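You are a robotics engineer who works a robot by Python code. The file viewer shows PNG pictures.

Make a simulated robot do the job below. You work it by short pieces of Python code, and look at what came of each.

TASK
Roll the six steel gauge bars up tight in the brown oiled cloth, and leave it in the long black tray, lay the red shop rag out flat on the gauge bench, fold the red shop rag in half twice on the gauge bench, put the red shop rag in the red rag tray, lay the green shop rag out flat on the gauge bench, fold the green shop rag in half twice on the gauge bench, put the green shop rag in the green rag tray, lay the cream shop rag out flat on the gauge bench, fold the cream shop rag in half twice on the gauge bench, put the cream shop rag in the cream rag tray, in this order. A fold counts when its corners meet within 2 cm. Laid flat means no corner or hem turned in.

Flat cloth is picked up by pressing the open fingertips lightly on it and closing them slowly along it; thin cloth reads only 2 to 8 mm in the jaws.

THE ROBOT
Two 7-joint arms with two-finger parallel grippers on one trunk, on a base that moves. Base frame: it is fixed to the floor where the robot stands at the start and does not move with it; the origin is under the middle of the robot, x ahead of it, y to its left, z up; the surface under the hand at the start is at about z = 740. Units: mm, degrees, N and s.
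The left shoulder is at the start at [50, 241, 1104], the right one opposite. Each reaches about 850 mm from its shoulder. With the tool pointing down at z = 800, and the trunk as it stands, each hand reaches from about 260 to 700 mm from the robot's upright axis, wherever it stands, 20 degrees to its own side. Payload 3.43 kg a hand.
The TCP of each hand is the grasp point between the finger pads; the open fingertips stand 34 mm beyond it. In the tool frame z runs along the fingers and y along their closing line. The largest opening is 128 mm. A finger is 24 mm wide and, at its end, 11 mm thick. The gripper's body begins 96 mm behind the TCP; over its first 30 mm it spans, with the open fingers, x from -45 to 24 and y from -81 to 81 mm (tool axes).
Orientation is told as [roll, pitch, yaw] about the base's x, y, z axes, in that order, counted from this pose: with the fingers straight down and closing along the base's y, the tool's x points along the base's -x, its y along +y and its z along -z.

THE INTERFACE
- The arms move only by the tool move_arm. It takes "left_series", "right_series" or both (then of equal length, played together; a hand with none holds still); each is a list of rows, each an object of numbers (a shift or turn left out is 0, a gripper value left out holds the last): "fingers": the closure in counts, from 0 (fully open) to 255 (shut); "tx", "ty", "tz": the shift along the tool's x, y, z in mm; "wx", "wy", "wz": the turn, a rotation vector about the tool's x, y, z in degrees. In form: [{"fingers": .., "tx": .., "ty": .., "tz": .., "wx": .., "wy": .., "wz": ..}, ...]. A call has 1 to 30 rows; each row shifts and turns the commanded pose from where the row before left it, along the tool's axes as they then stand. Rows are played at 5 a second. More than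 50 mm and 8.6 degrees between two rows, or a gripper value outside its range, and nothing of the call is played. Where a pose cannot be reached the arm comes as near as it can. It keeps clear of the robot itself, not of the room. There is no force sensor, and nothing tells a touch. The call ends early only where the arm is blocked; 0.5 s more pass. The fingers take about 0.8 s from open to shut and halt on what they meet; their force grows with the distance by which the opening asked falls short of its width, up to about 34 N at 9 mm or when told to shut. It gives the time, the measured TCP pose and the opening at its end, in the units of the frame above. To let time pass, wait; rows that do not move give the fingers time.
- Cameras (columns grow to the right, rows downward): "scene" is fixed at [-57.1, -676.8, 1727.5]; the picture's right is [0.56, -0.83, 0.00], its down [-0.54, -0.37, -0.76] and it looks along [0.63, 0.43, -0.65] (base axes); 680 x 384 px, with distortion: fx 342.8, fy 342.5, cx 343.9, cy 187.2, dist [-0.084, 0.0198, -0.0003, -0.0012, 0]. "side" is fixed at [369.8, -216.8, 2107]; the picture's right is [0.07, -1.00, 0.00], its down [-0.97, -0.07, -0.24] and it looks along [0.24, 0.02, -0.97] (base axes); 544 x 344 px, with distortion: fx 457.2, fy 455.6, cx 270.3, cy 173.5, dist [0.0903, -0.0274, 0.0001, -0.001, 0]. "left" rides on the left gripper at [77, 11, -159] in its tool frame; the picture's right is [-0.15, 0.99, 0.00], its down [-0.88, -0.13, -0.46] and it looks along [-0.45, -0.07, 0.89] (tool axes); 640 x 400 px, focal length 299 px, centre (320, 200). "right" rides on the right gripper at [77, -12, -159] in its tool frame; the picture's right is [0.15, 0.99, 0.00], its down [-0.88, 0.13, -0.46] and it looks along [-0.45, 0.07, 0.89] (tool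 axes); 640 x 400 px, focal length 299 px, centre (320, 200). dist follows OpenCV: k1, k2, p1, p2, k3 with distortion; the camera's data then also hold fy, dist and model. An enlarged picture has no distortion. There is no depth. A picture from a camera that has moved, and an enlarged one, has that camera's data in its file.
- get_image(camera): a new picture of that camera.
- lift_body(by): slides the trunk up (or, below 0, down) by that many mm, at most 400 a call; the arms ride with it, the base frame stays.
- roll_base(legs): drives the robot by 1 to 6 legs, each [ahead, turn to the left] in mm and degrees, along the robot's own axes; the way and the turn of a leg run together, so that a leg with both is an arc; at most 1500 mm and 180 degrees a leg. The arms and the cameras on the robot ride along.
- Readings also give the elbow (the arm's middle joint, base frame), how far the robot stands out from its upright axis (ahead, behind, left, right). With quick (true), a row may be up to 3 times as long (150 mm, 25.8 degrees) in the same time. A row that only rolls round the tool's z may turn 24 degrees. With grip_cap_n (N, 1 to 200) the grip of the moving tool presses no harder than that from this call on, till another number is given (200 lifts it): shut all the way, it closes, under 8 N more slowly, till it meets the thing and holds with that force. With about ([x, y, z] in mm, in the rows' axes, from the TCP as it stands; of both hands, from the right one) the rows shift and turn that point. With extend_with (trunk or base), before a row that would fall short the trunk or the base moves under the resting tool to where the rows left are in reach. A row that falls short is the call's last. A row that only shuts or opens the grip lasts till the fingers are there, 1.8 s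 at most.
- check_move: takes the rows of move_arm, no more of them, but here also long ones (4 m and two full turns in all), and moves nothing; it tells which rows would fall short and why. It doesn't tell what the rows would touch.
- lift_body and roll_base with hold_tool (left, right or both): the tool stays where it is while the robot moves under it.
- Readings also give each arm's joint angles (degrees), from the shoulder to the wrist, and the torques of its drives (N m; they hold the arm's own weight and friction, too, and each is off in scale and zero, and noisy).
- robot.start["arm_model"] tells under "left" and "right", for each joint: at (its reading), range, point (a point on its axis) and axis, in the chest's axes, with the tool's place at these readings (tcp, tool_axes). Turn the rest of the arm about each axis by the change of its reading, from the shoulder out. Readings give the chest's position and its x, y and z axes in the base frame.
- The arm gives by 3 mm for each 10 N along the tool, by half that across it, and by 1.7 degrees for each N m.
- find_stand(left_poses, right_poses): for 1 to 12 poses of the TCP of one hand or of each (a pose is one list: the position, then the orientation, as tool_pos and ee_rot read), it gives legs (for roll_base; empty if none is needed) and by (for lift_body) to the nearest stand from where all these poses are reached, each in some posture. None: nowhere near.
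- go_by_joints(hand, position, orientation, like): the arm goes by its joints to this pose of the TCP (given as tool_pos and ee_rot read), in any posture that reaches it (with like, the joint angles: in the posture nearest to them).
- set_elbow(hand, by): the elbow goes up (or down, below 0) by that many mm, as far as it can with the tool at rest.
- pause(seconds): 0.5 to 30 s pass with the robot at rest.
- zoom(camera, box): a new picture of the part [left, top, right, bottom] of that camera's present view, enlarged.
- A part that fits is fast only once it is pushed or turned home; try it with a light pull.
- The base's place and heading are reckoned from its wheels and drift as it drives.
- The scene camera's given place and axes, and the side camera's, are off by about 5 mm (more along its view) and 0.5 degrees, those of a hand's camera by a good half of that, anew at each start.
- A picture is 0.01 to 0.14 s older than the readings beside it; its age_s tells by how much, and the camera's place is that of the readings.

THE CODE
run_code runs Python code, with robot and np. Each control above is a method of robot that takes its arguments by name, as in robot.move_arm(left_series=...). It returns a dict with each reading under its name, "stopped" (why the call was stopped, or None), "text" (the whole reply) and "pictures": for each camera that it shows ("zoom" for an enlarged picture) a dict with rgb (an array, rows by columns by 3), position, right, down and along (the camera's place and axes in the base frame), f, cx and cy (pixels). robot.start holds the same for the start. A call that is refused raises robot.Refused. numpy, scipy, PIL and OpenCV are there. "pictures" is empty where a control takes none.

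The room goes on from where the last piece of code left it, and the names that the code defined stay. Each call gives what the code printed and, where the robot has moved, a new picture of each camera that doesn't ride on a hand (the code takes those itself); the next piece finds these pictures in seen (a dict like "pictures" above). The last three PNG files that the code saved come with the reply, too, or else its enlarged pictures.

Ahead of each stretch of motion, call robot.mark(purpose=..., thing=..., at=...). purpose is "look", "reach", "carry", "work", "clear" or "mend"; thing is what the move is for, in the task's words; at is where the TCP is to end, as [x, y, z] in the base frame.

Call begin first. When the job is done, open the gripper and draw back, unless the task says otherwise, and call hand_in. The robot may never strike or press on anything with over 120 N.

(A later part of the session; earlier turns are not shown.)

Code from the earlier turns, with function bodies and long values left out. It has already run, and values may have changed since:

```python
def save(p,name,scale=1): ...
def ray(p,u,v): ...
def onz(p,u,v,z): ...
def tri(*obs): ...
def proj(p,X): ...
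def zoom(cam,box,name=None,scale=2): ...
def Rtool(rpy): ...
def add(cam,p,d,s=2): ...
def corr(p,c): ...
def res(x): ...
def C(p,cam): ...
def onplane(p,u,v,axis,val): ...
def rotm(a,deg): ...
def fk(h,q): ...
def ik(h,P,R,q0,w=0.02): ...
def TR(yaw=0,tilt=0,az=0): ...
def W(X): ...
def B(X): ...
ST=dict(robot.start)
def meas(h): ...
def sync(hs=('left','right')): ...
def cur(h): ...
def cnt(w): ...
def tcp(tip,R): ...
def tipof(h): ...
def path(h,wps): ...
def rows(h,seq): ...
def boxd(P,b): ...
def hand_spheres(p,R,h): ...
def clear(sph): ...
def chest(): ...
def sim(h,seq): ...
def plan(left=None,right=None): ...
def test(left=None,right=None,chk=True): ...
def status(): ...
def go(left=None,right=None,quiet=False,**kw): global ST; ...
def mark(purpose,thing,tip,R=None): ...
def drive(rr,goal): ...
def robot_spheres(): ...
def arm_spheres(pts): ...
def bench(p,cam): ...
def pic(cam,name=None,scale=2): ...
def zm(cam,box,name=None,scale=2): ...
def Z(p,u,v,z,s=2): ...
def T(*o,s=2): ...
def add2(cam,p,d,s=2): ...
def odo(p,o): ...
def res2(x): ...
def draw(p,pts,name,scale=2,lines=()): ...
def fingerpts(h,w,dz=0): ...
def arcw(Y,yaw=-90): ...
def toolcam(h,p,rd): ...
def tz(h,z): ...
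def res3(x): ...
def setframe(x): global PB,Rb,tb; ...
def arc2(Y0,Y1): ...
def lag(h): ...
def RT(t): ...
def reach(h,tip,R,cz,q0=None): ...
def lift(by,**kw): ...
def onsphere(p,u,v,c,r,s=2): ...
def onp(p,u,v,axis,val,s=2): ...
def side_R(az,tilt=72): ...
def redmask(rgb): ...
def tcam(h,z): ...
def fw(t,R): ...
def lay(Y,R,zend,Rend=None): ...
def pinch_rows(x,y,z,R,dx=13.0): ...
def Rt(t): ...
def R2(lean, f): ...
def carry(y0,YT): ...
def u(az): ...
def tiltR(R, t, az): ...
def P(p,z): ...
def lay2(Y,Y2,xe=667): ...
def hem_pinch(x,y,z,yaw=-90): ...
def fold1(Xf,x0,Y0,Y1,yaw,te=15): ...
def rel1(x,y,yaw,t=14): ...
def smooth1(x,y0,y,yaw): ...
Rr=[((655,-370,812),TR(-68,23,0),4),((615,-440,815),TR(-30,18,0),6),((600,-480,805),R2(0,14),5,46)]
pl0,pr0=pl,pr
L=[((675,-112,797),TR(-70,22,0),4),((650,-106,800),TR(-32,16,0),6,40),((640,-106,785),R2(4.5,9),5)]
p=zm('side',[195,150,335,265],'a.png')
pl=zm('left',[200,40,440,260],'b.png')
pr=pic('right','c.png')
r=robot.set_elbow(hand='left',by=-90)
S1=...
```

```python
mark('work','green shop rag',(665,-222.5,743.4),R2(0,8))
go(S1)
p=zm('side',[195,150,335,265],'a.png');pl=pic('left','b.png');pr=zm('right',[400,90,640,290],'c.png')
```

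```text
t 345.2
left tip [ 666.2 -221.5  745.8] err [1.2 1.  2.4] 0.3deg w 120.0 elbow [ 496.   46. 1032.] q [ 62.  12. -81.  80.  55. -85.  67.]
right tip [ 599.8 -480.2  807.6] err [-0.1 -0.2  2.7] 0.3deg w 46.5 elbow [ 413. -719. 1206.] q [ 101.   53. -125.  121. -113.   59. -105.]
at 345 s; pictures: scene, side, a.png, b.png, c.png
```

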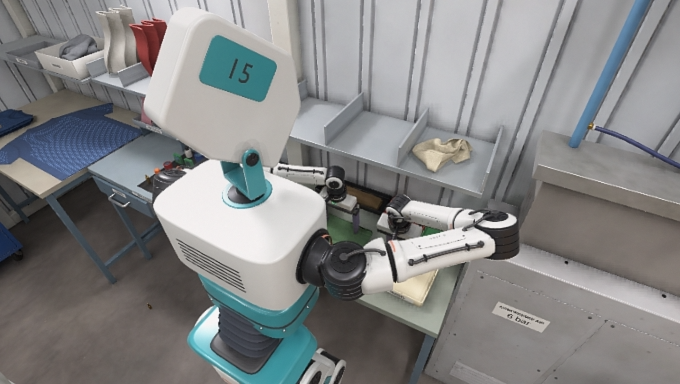

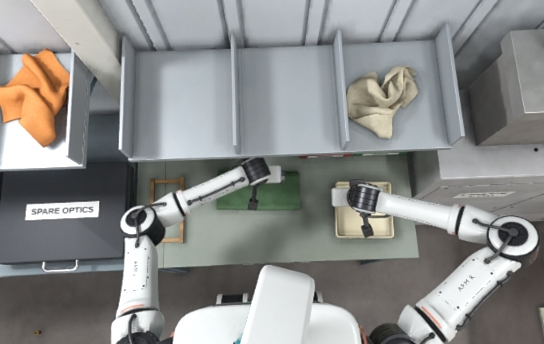

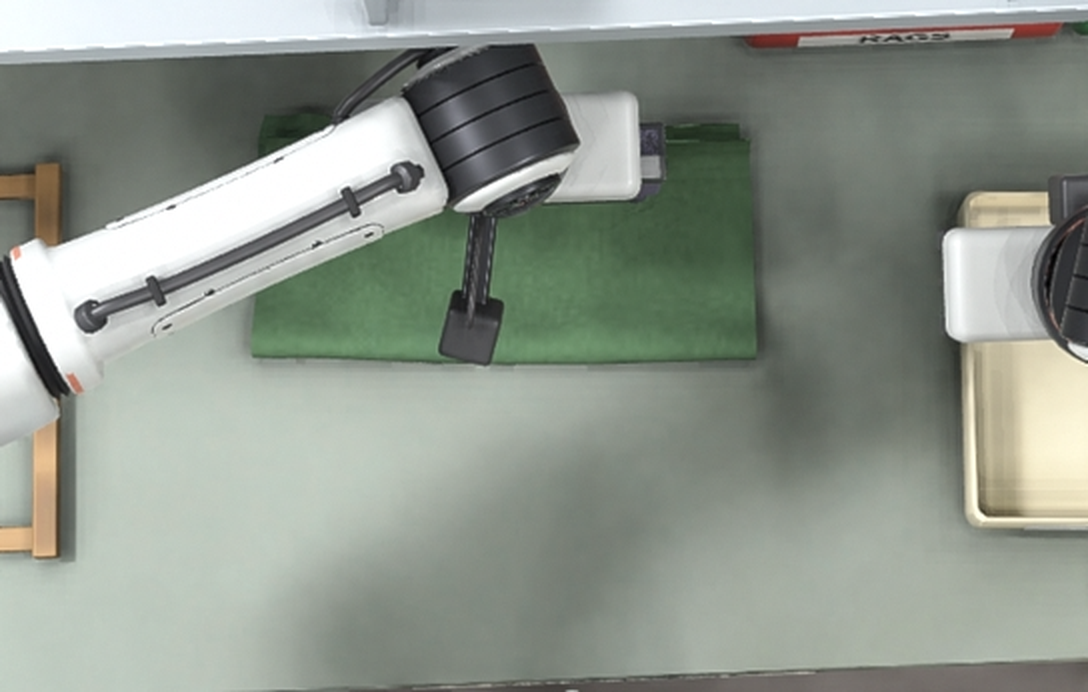

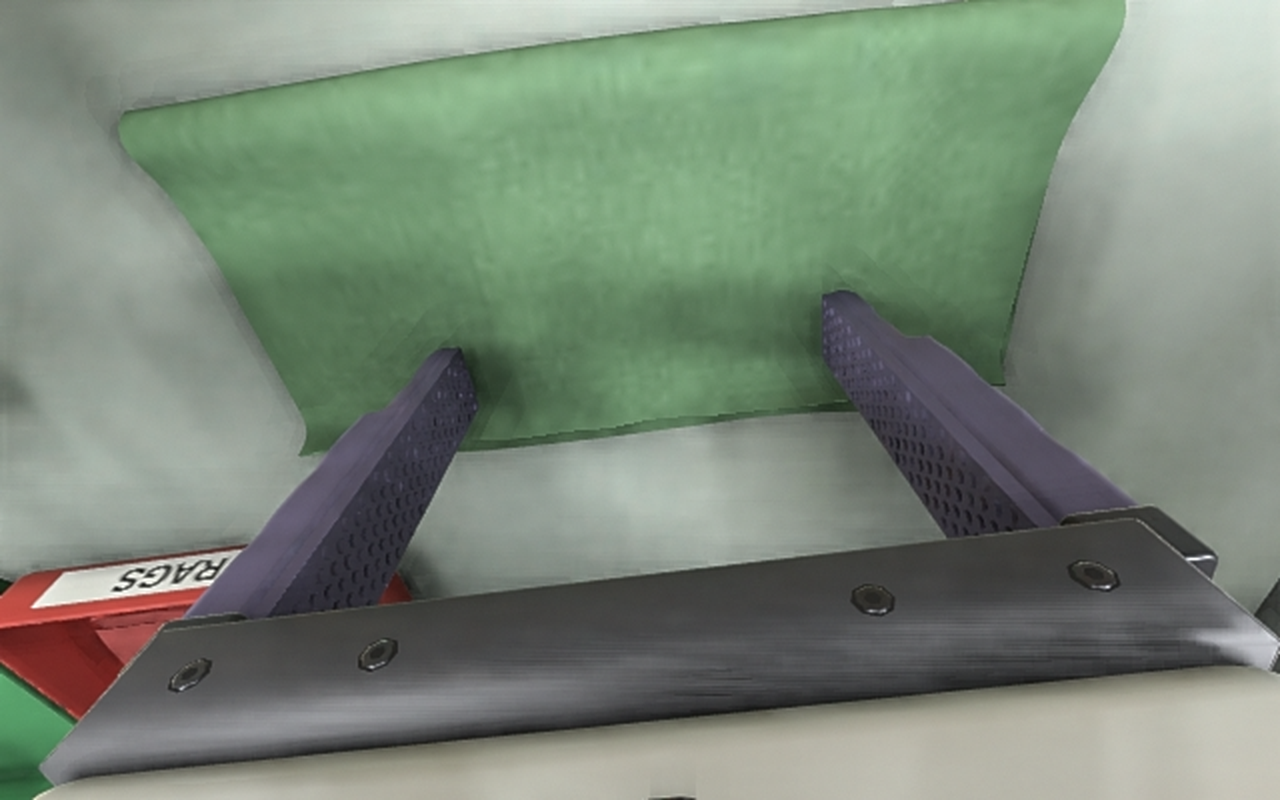

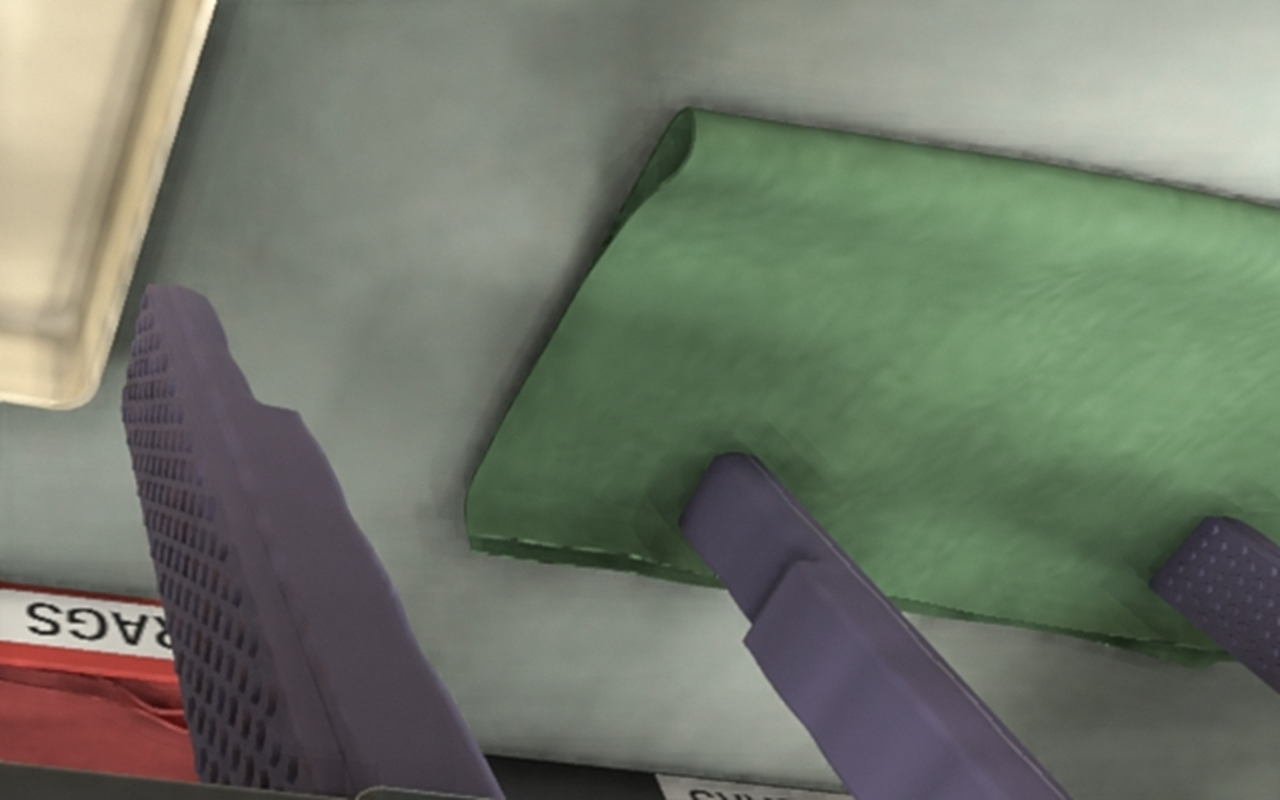

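```python
print('R top',T((p,749,141),(pr,469,536)),'FR',T((p,739,124),(pr,470,550)))
go([((665,-222.5,741.2),R2(0,8),2),((676,-223,741.2),R2(0,8),5)])
p=zm('side',[195,150,335,265],'a.png');pl=pic('left','b.png');pr=zm('right',[400,90,640,290],'c.png')
```

```text
R top (array([ 680.4, -349.7,  757.9]), array([0.5, 0.5])) FR (array([ 690.2, -344.8,  753.3]), array([0.2, 0.2]))
t 346.8
left tip [ 675.4 -224.5  744.5] err [-0.4 -1.5  3.3] 0.4deg w 120.0 elbow [ 495.   39. 1034.] q [ 62.  11. -81.  77.  56. -84.  65.]
right tip [ 598.3 -478.2  807. ] err [-1.6  1.8  2.1] 0.3deg w 46.5 elbow [ 413. -719. 1206.] q [ 101.   53. -125.  121. -113.   59. -105.]
at 347 s; pictures: scene, side, a.png, b.png, c.png
```

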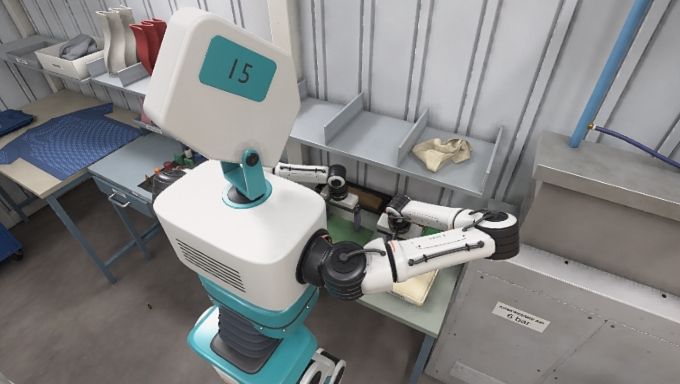

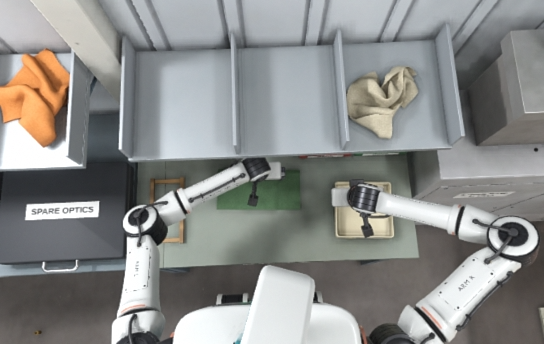

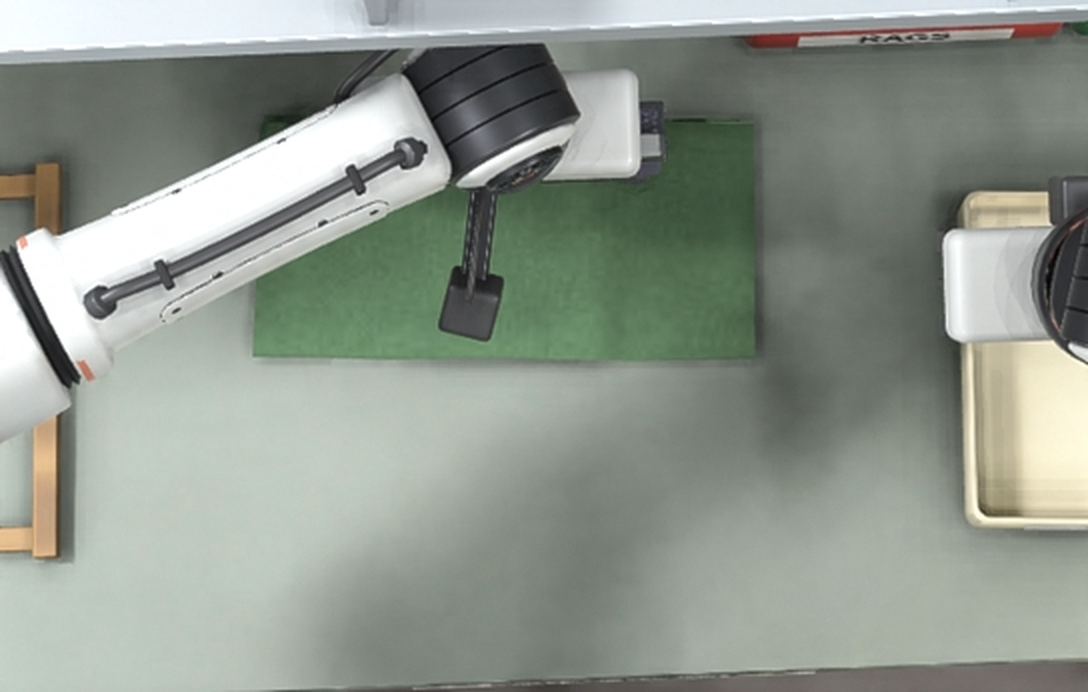

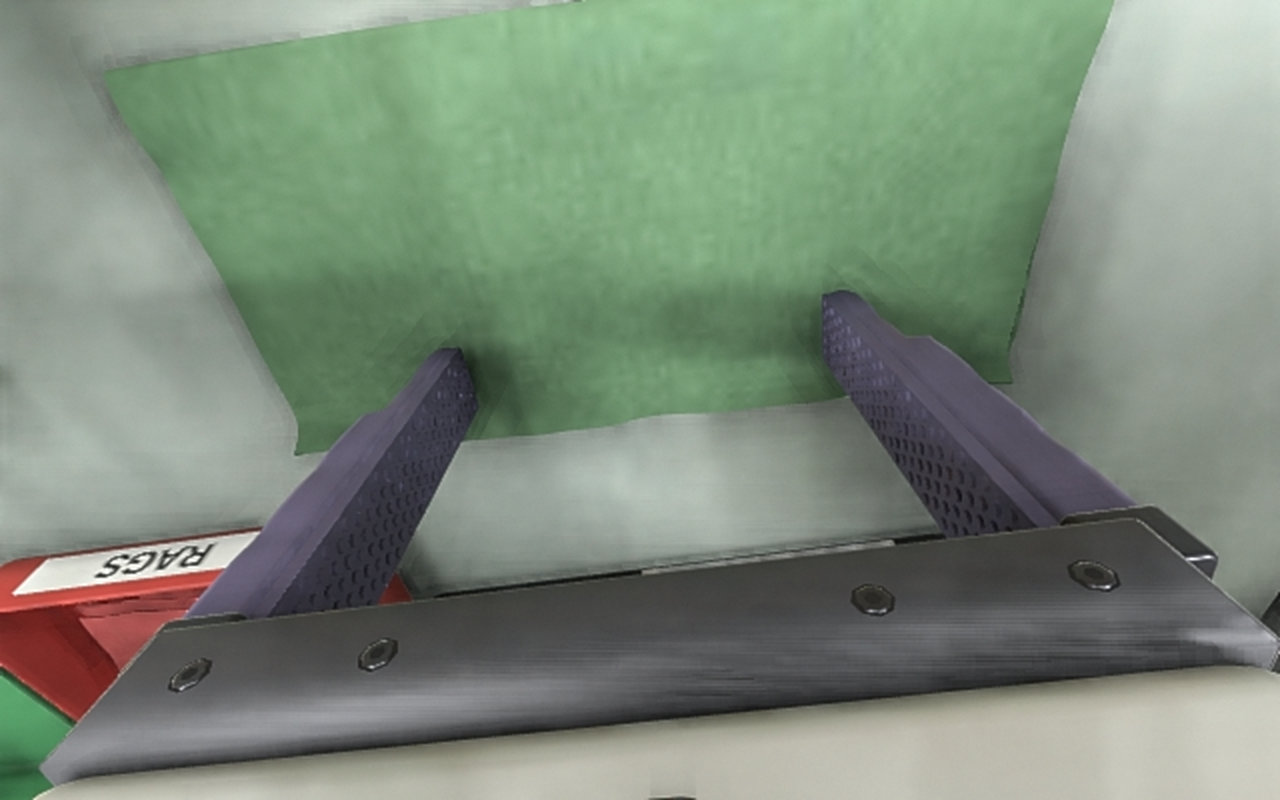

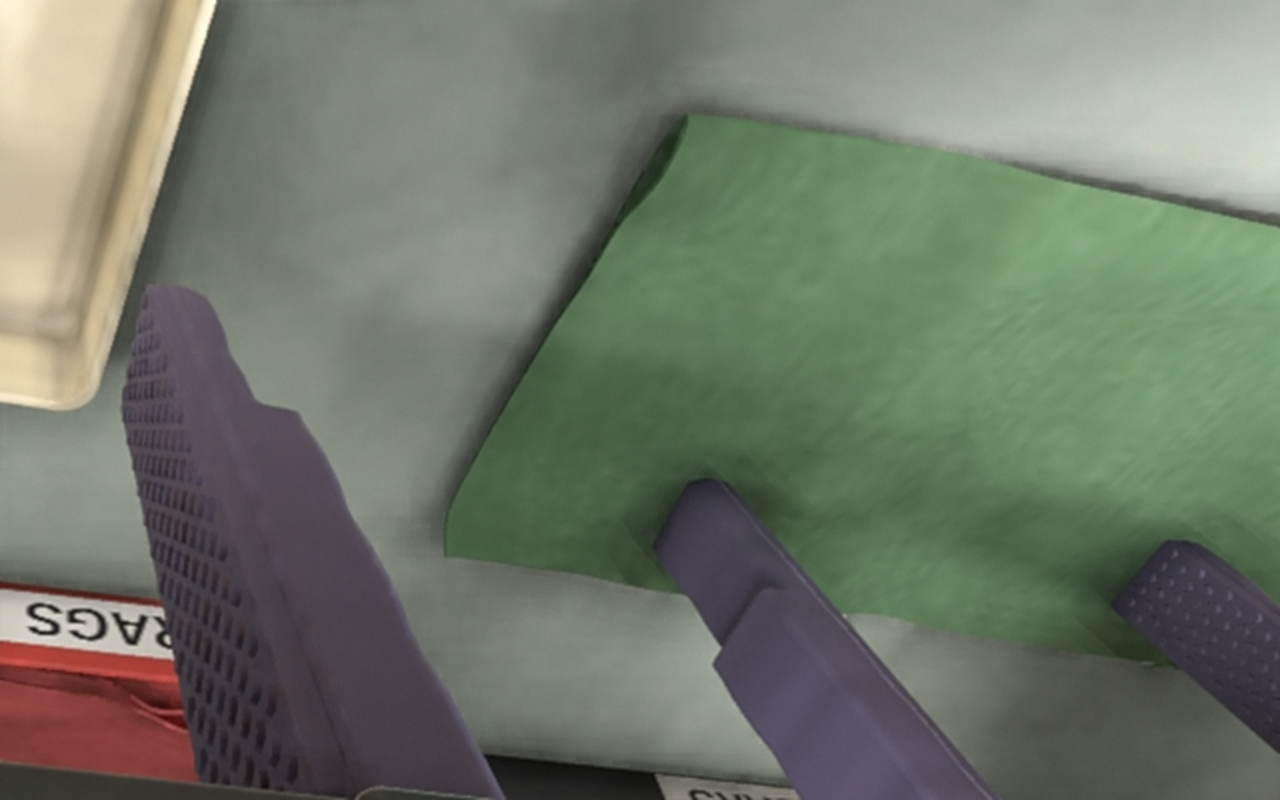

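```python
L=[((676,-223,758),R2(0,8),2),((660,-185,782),R2(2,8),3,85),((642,-112,778),R2(4.5,4),4,40),((640,-107,768),R2(4.5,2),2)]
test(L)
mark('reach','green shop rag',(640,-107,768),R2(4.5,2))
go(L)
p=zm('side',[195,150,335,265],'a.png');pl=zm('left',[200,40,440,260],'b.png');pr=zm('right',[400,90,640,290],'c.png')
```

```text
sim left ik err 0.0 clearance (16, 'shelf', 8, 4) q end [ 60.  34. -75.  95.  66. -85.  58.] j4 77.0 97.0 |j6| 87.0 |j7| 67.0
  left 11 rows, max step 23.8 mm 1.2 deg
  hand-hand gap (117, 1)
   every row is in reach
t 349.5
left tip [ 639.9 -107.7  771. ] err [-0.1 -0.5  3. ] 0.2deg w 40.0 elbow [ 457.  160. 1048.] q [ 60.  34. -74.  95.  66. -85.  58.]
right tip [ 598.6 -478.2  806.9] err [-1.3  1.8  2. ] 0.3deg w 46.5 elbow [ 413. -719. 1200.] q [ 101.   53. -125.  121. -113.   59. -105.]
at 349 s; pictures: scene, side, a.png, b.png, c.png
```

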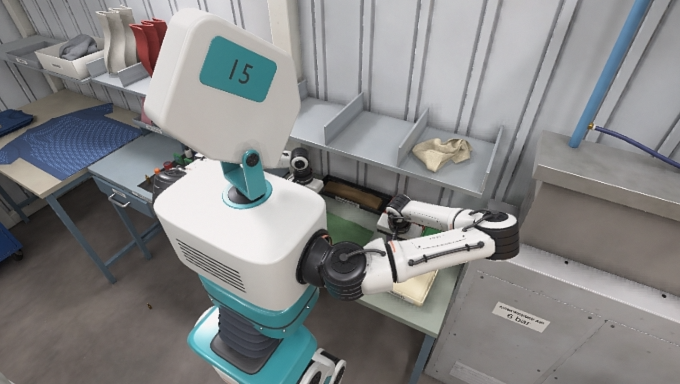

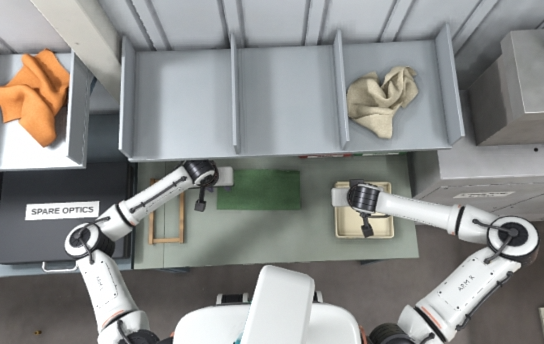

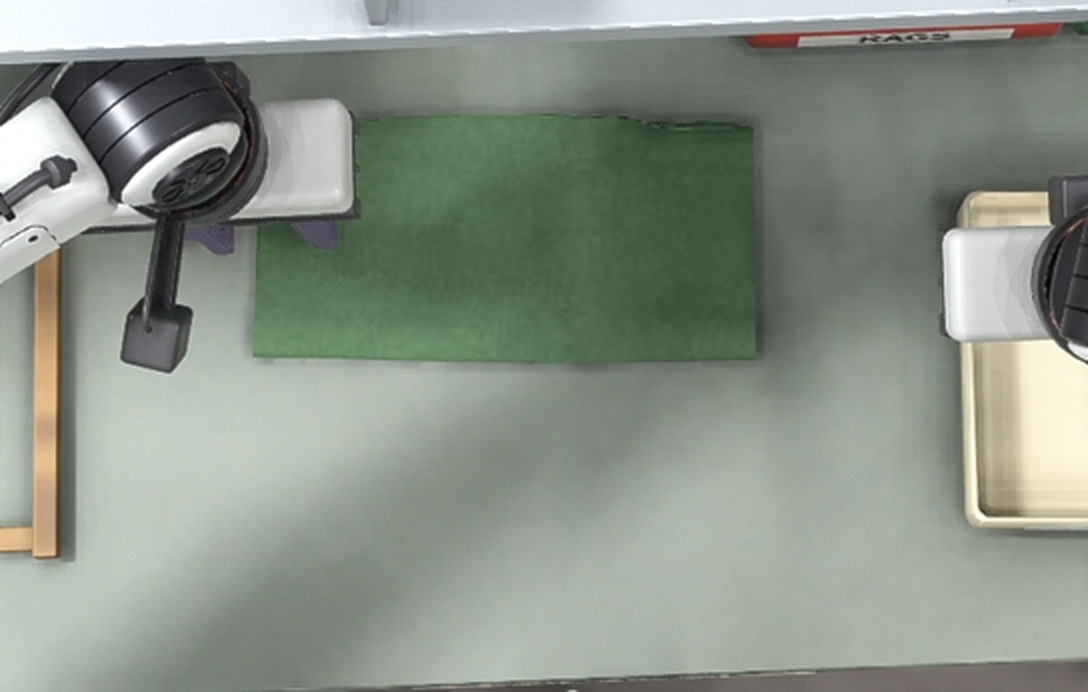

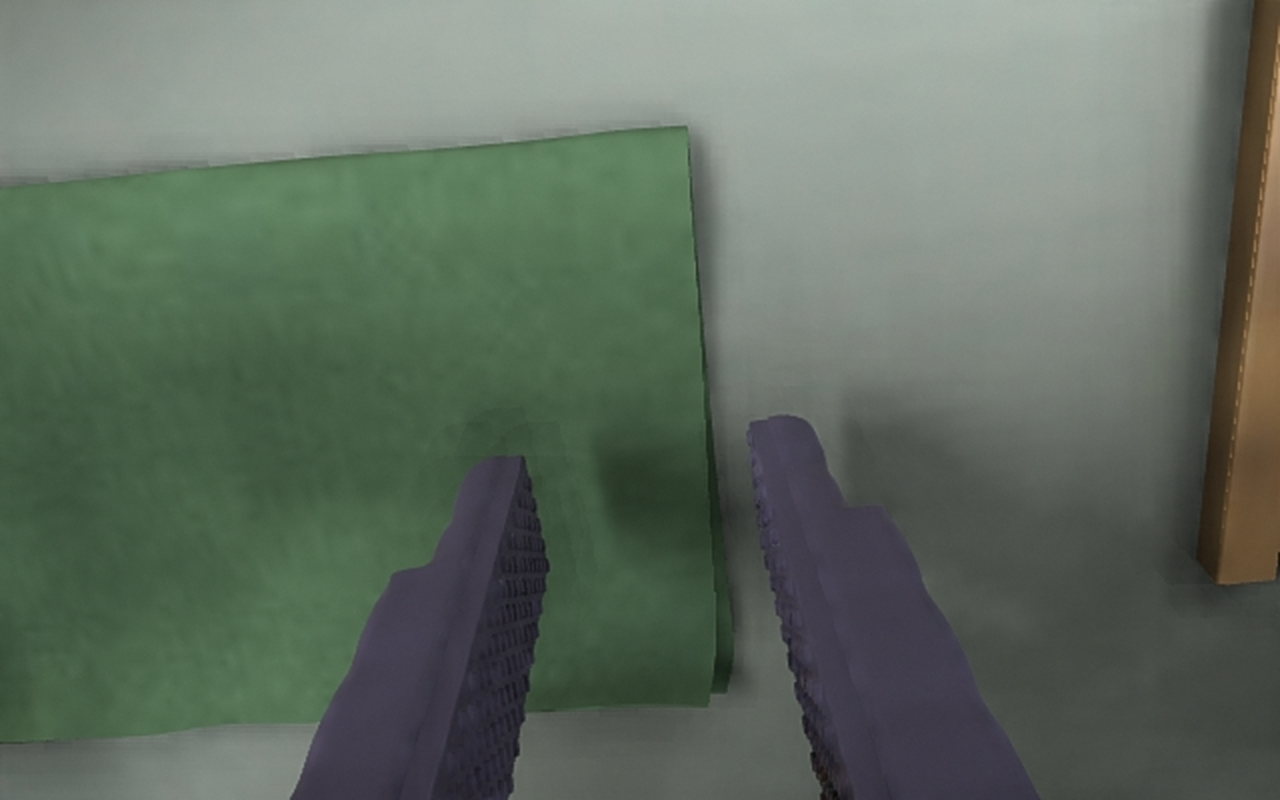

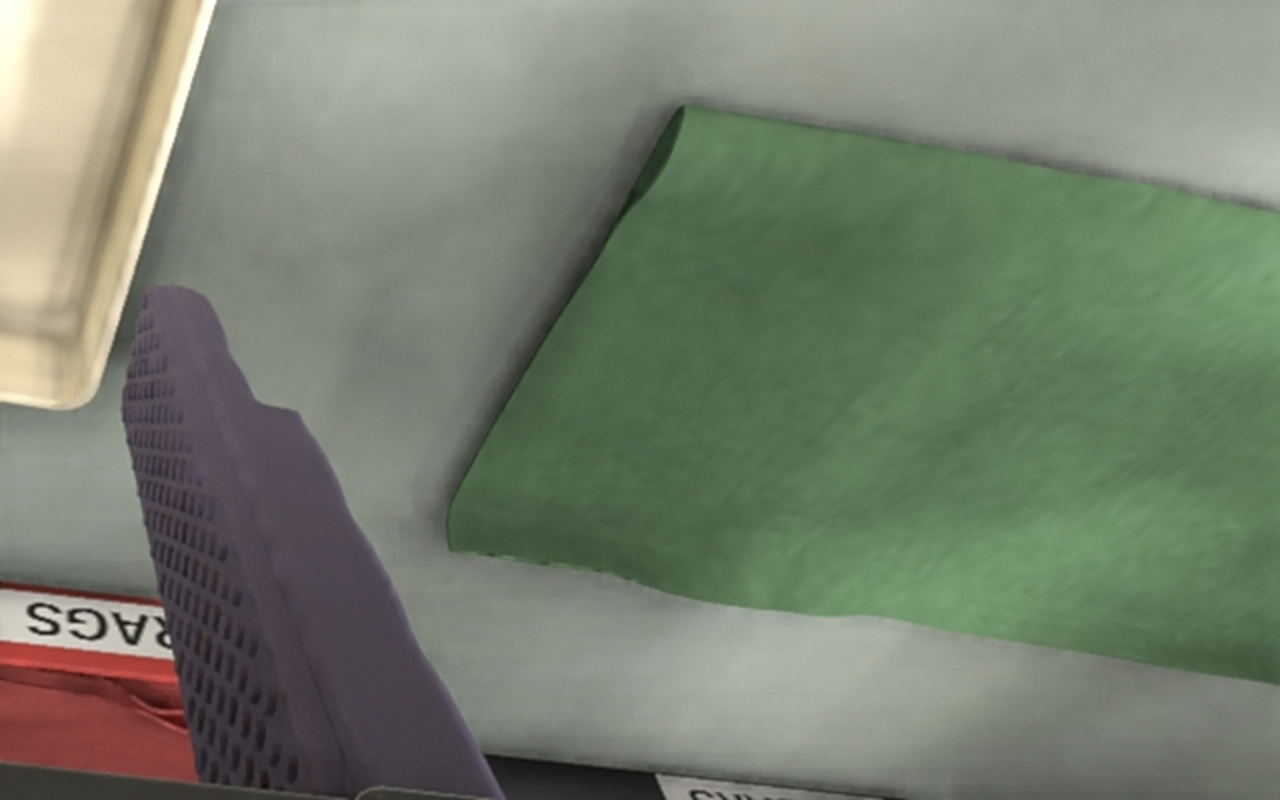

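```python
print([Z(pl,u_,v_,745) for u_,v_ in((687,127),(700,340),(708,500),(714,620))],Z(pl,716,500,742))
def pinch2(x,y,z=737.6):
    return [((x,y,750),R2(4.5,2),3,40),((x,y,z),R2(4.5,2),3),(None,None,1,36),((x,y-18,z),R2(7,2),8,[31,26,21,16,11,6,0,0]),(None,None,2)]
robot.pause(seconds=1.0)
L=pinch2(642,-108)
test(L)
mark('reach','green shop rag',(642,-126,738),R2(7,2))
go(L)
pl=zm('left',[200,40,440,260],'b.png')
```

```text
[array([580. , -92.3, 745. ]), array([619.4, -94.9, 745. ]), array([654.3, -97.6, 745. ]), array([684.4, -99.9, 745. ])] [655.9 -96.1 742. ]
 sim left ik err 0.0 clearance (31, 'shelf', 29, 0) q end [ 57.  32. -75.  91.  65. -80.  56.] j4 91.0 94.0 |j6| 84.0 |j7| 58.0
  left 17 rows, max step 7.0 mm 0.3 deg
  hand-hand gap (218, 13)
   every row is in reach
t 354.0
left tip [ 643.1 -125.9  742.8] err [ 1.  -0.3  5.2] 0.7deg w 2.1 elbow [ 458.  144. 1033.] q [ 58.  32. -75.  91.  64. -81.  57.]
right tip [ 598.4 -478.1  807.2] err [-1.6  1.9  2.2] 0.3deg w 46.5 elbow [ 413. -720. 1205.] q [ 101.   53. -125.  121. -113.   59. -105.]
at 354 s; pictures: scene, side, b.png
```

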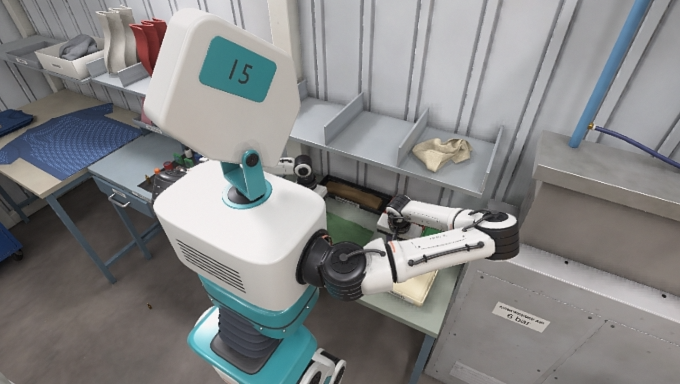

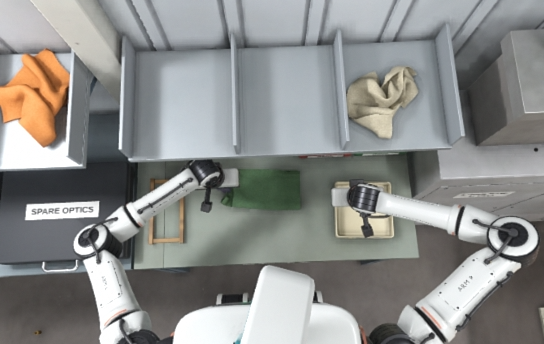

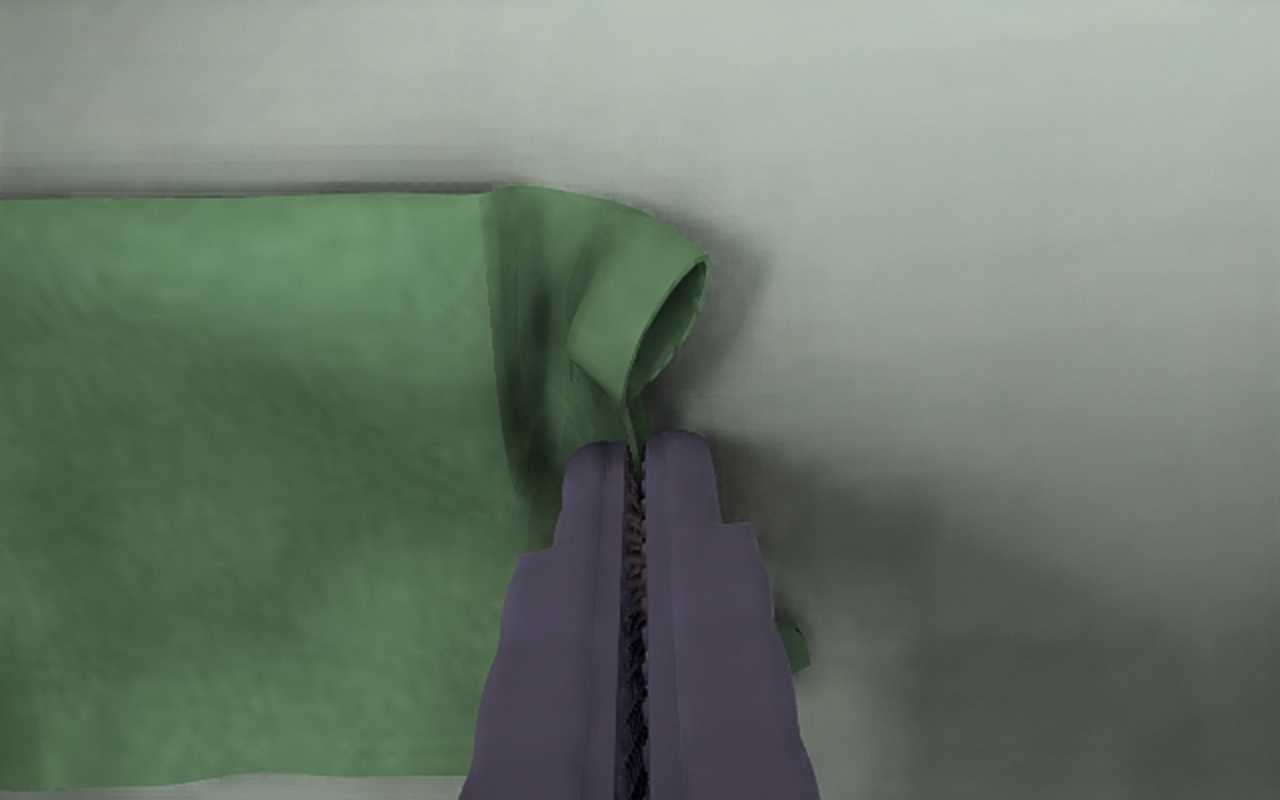

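```python
mark('work','green shop rag',(641,-142,786),R2(7,7))
L=[((642,-130,756),R2(7,3),2),((641,-142,786),R2(7,8),3)]
test(L,chk=False)
go(L)
p=zm('side',[195,150,335,265],'a.png');pl=zm('left',[200,40,440,260],'b.png');pr=zm('right',[400,90,640,290],'c.png')
```

```text
sim left ik err 0.0 clearance (21, 'shelf', 8, 4) q end [ 60.  33. -74. 101.  61. -83.  64.] j4 92.0 101.0 |j6| 83.0 |j7| 64.0
  left 5 rows, max step 12.6 mm 1.7 deg
  hand-hand gap (192, 4)
t 355.4
left tip [ 642.  -141.7  787.7] err [0.9 0.2 1.7] 0.2deg w 2.1 elbow [ 455.  153. 1044.] q [ 59.  33. -74. 101.  60. -83.  64.]
right tip [ 598.5 -478.1  807.1] err [-1.4  1.9  2.2] 0.3deg w 46.5 elbow [ 415. -717. 1202.] q [ 100.   52. -126.  121. -114.   59. -105.]
at 355 s; pictures: scene, side, a.png, b.png, c.png
```

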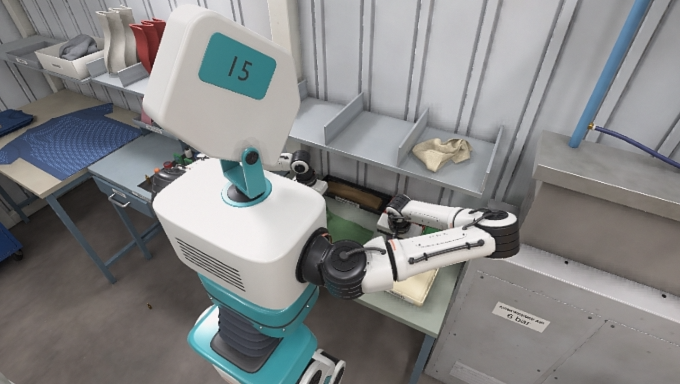

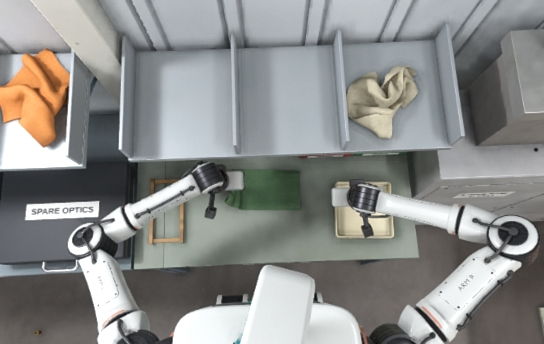

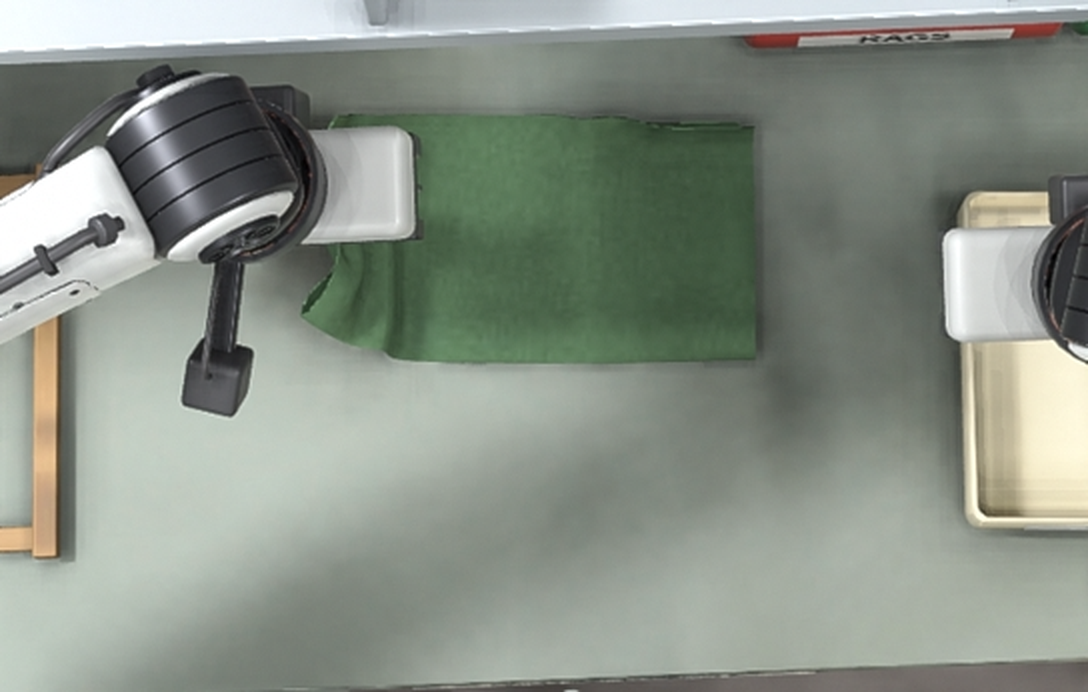

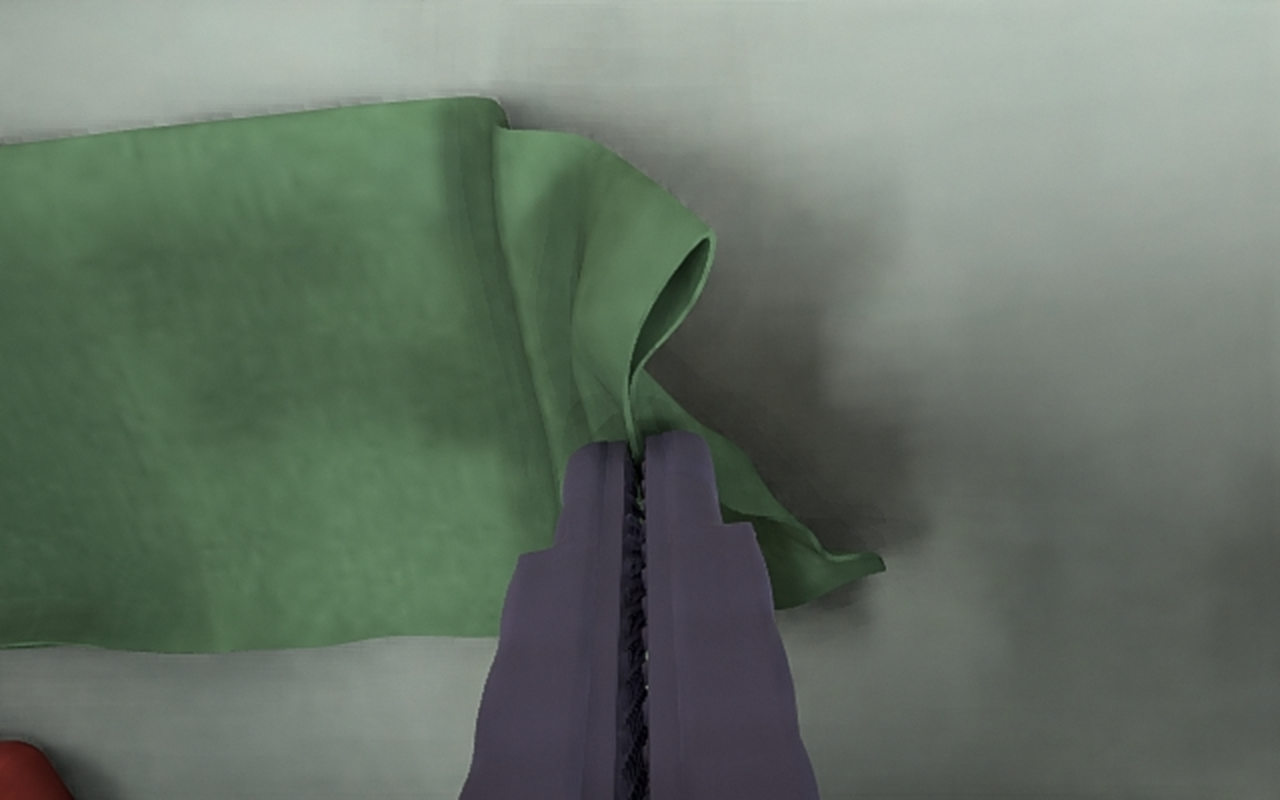

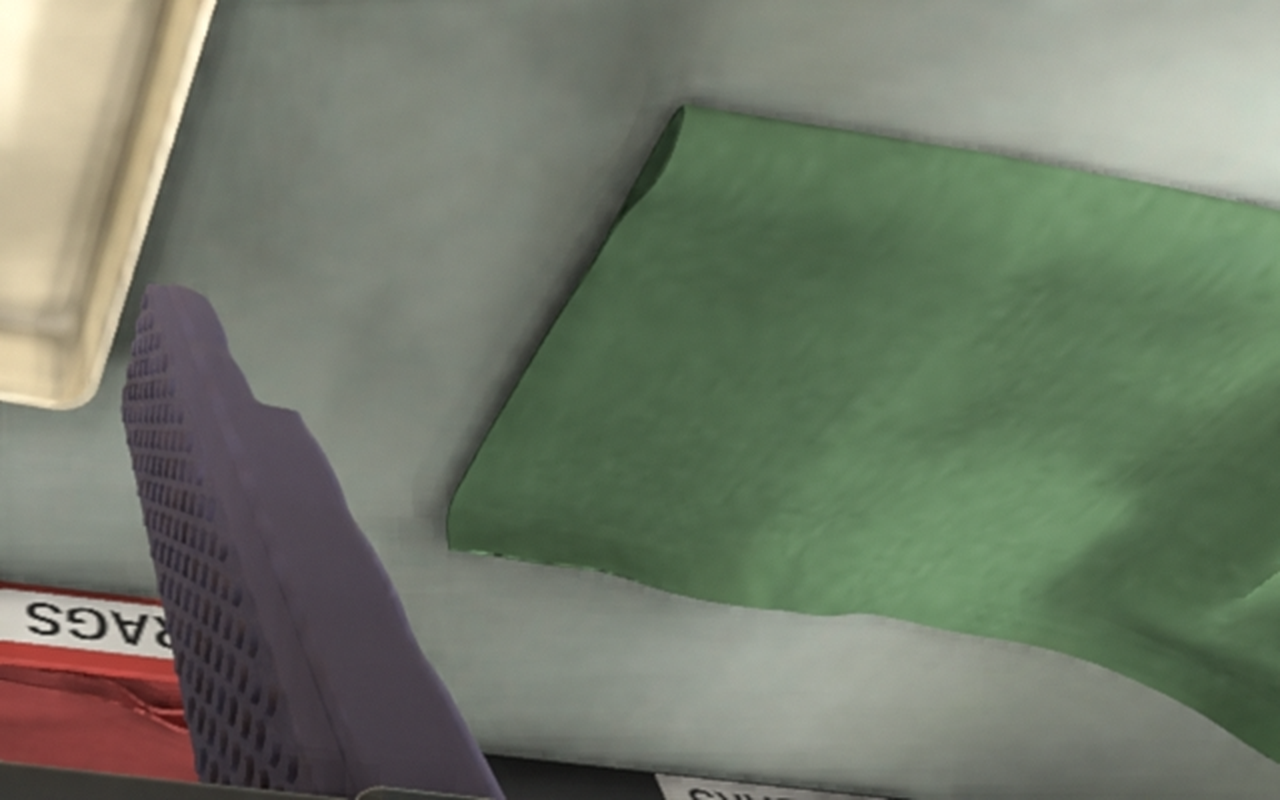

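```python
a=zm('left',[280,110,400,230],'a.png');b=zm('scene',[290,170,390,250],'b.png');c=pic('right','c.png')
for z in(742,750,760): print(z,Z(pl,885,565,z))
```

```text
742 [693.3 -95.8 742. ]
750 [687.7 -96.3 750. ]
760 [680.6 -96.8 760. ]
at 355 s; pictures: a.png, b.png, c.png
```

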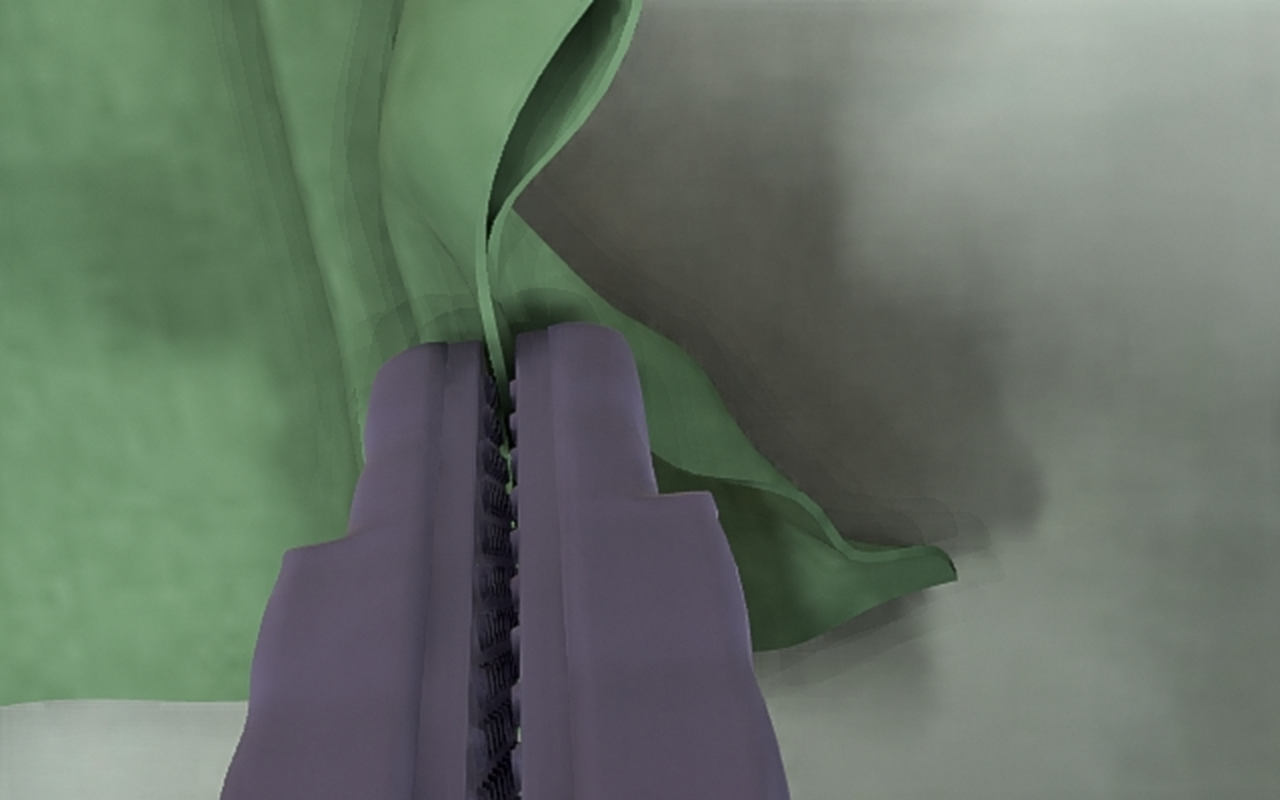

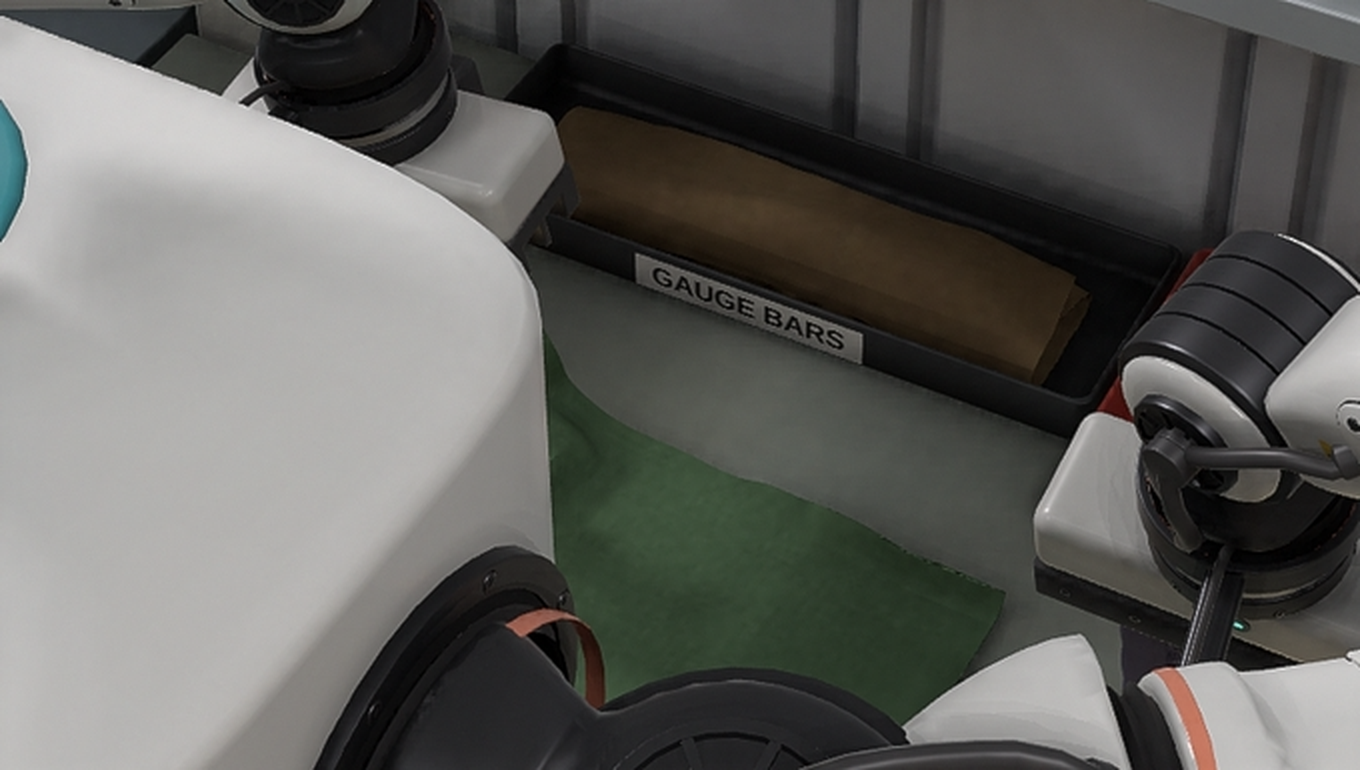

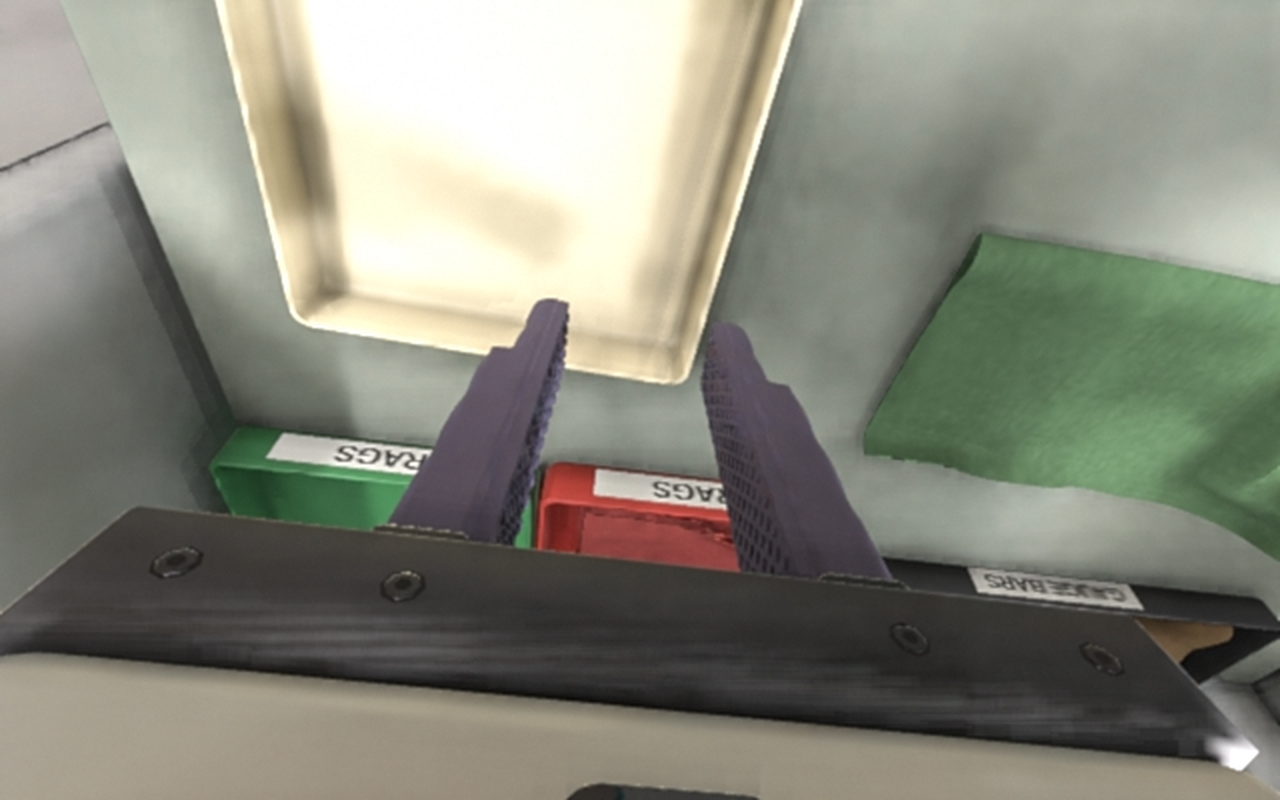

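```python
mark('mend','green shop rag',(642,-103,757),R2(3,1))
L=[((642,-127,768),R2(5,4),2),((642,-117,751),R2(3,1),3),(None,None,1,12),((642,-103,757),R2(3,1),3,[24,36,44]),((642,-109,762),R2(3,1),2)]
test(L,chk=False)
go(L)
p=zm('side',[195,150,335,265],'a.png');pl=zm('left',[200,40,440,260],'b.png')
```

```text
sim left ik err 0.0 clearance (23, 'shelf', 8, 0) q end [ 60.  32. -75.  92.  65. -86.  57.] j4 90.0 98.0 |j6| 86.0 |j7| 62.0
  left 11 rows, max step 12.0 mm 2.2 deg
  hand-hand gap (198, 0)
t 358.5
left tip [ 642.1 -109.2  764.8] err [ 0.1 -0.4  2.8] 0.4deg w 44.1 elbow [ 459.  146. 1046.] q [ 60.  32. -74.  92.  65. -87.  57.]
right tip [ 598.6 -478.2  806.9] err [-1.3  1.8  2. ] 0.3deg w 46.5 elbow [ 415. -717. 1202.] q [ 100.   52. -126.  120. -114.   59. -105.]
at 358 s; pictures: scene, side, a.png, b.png
```

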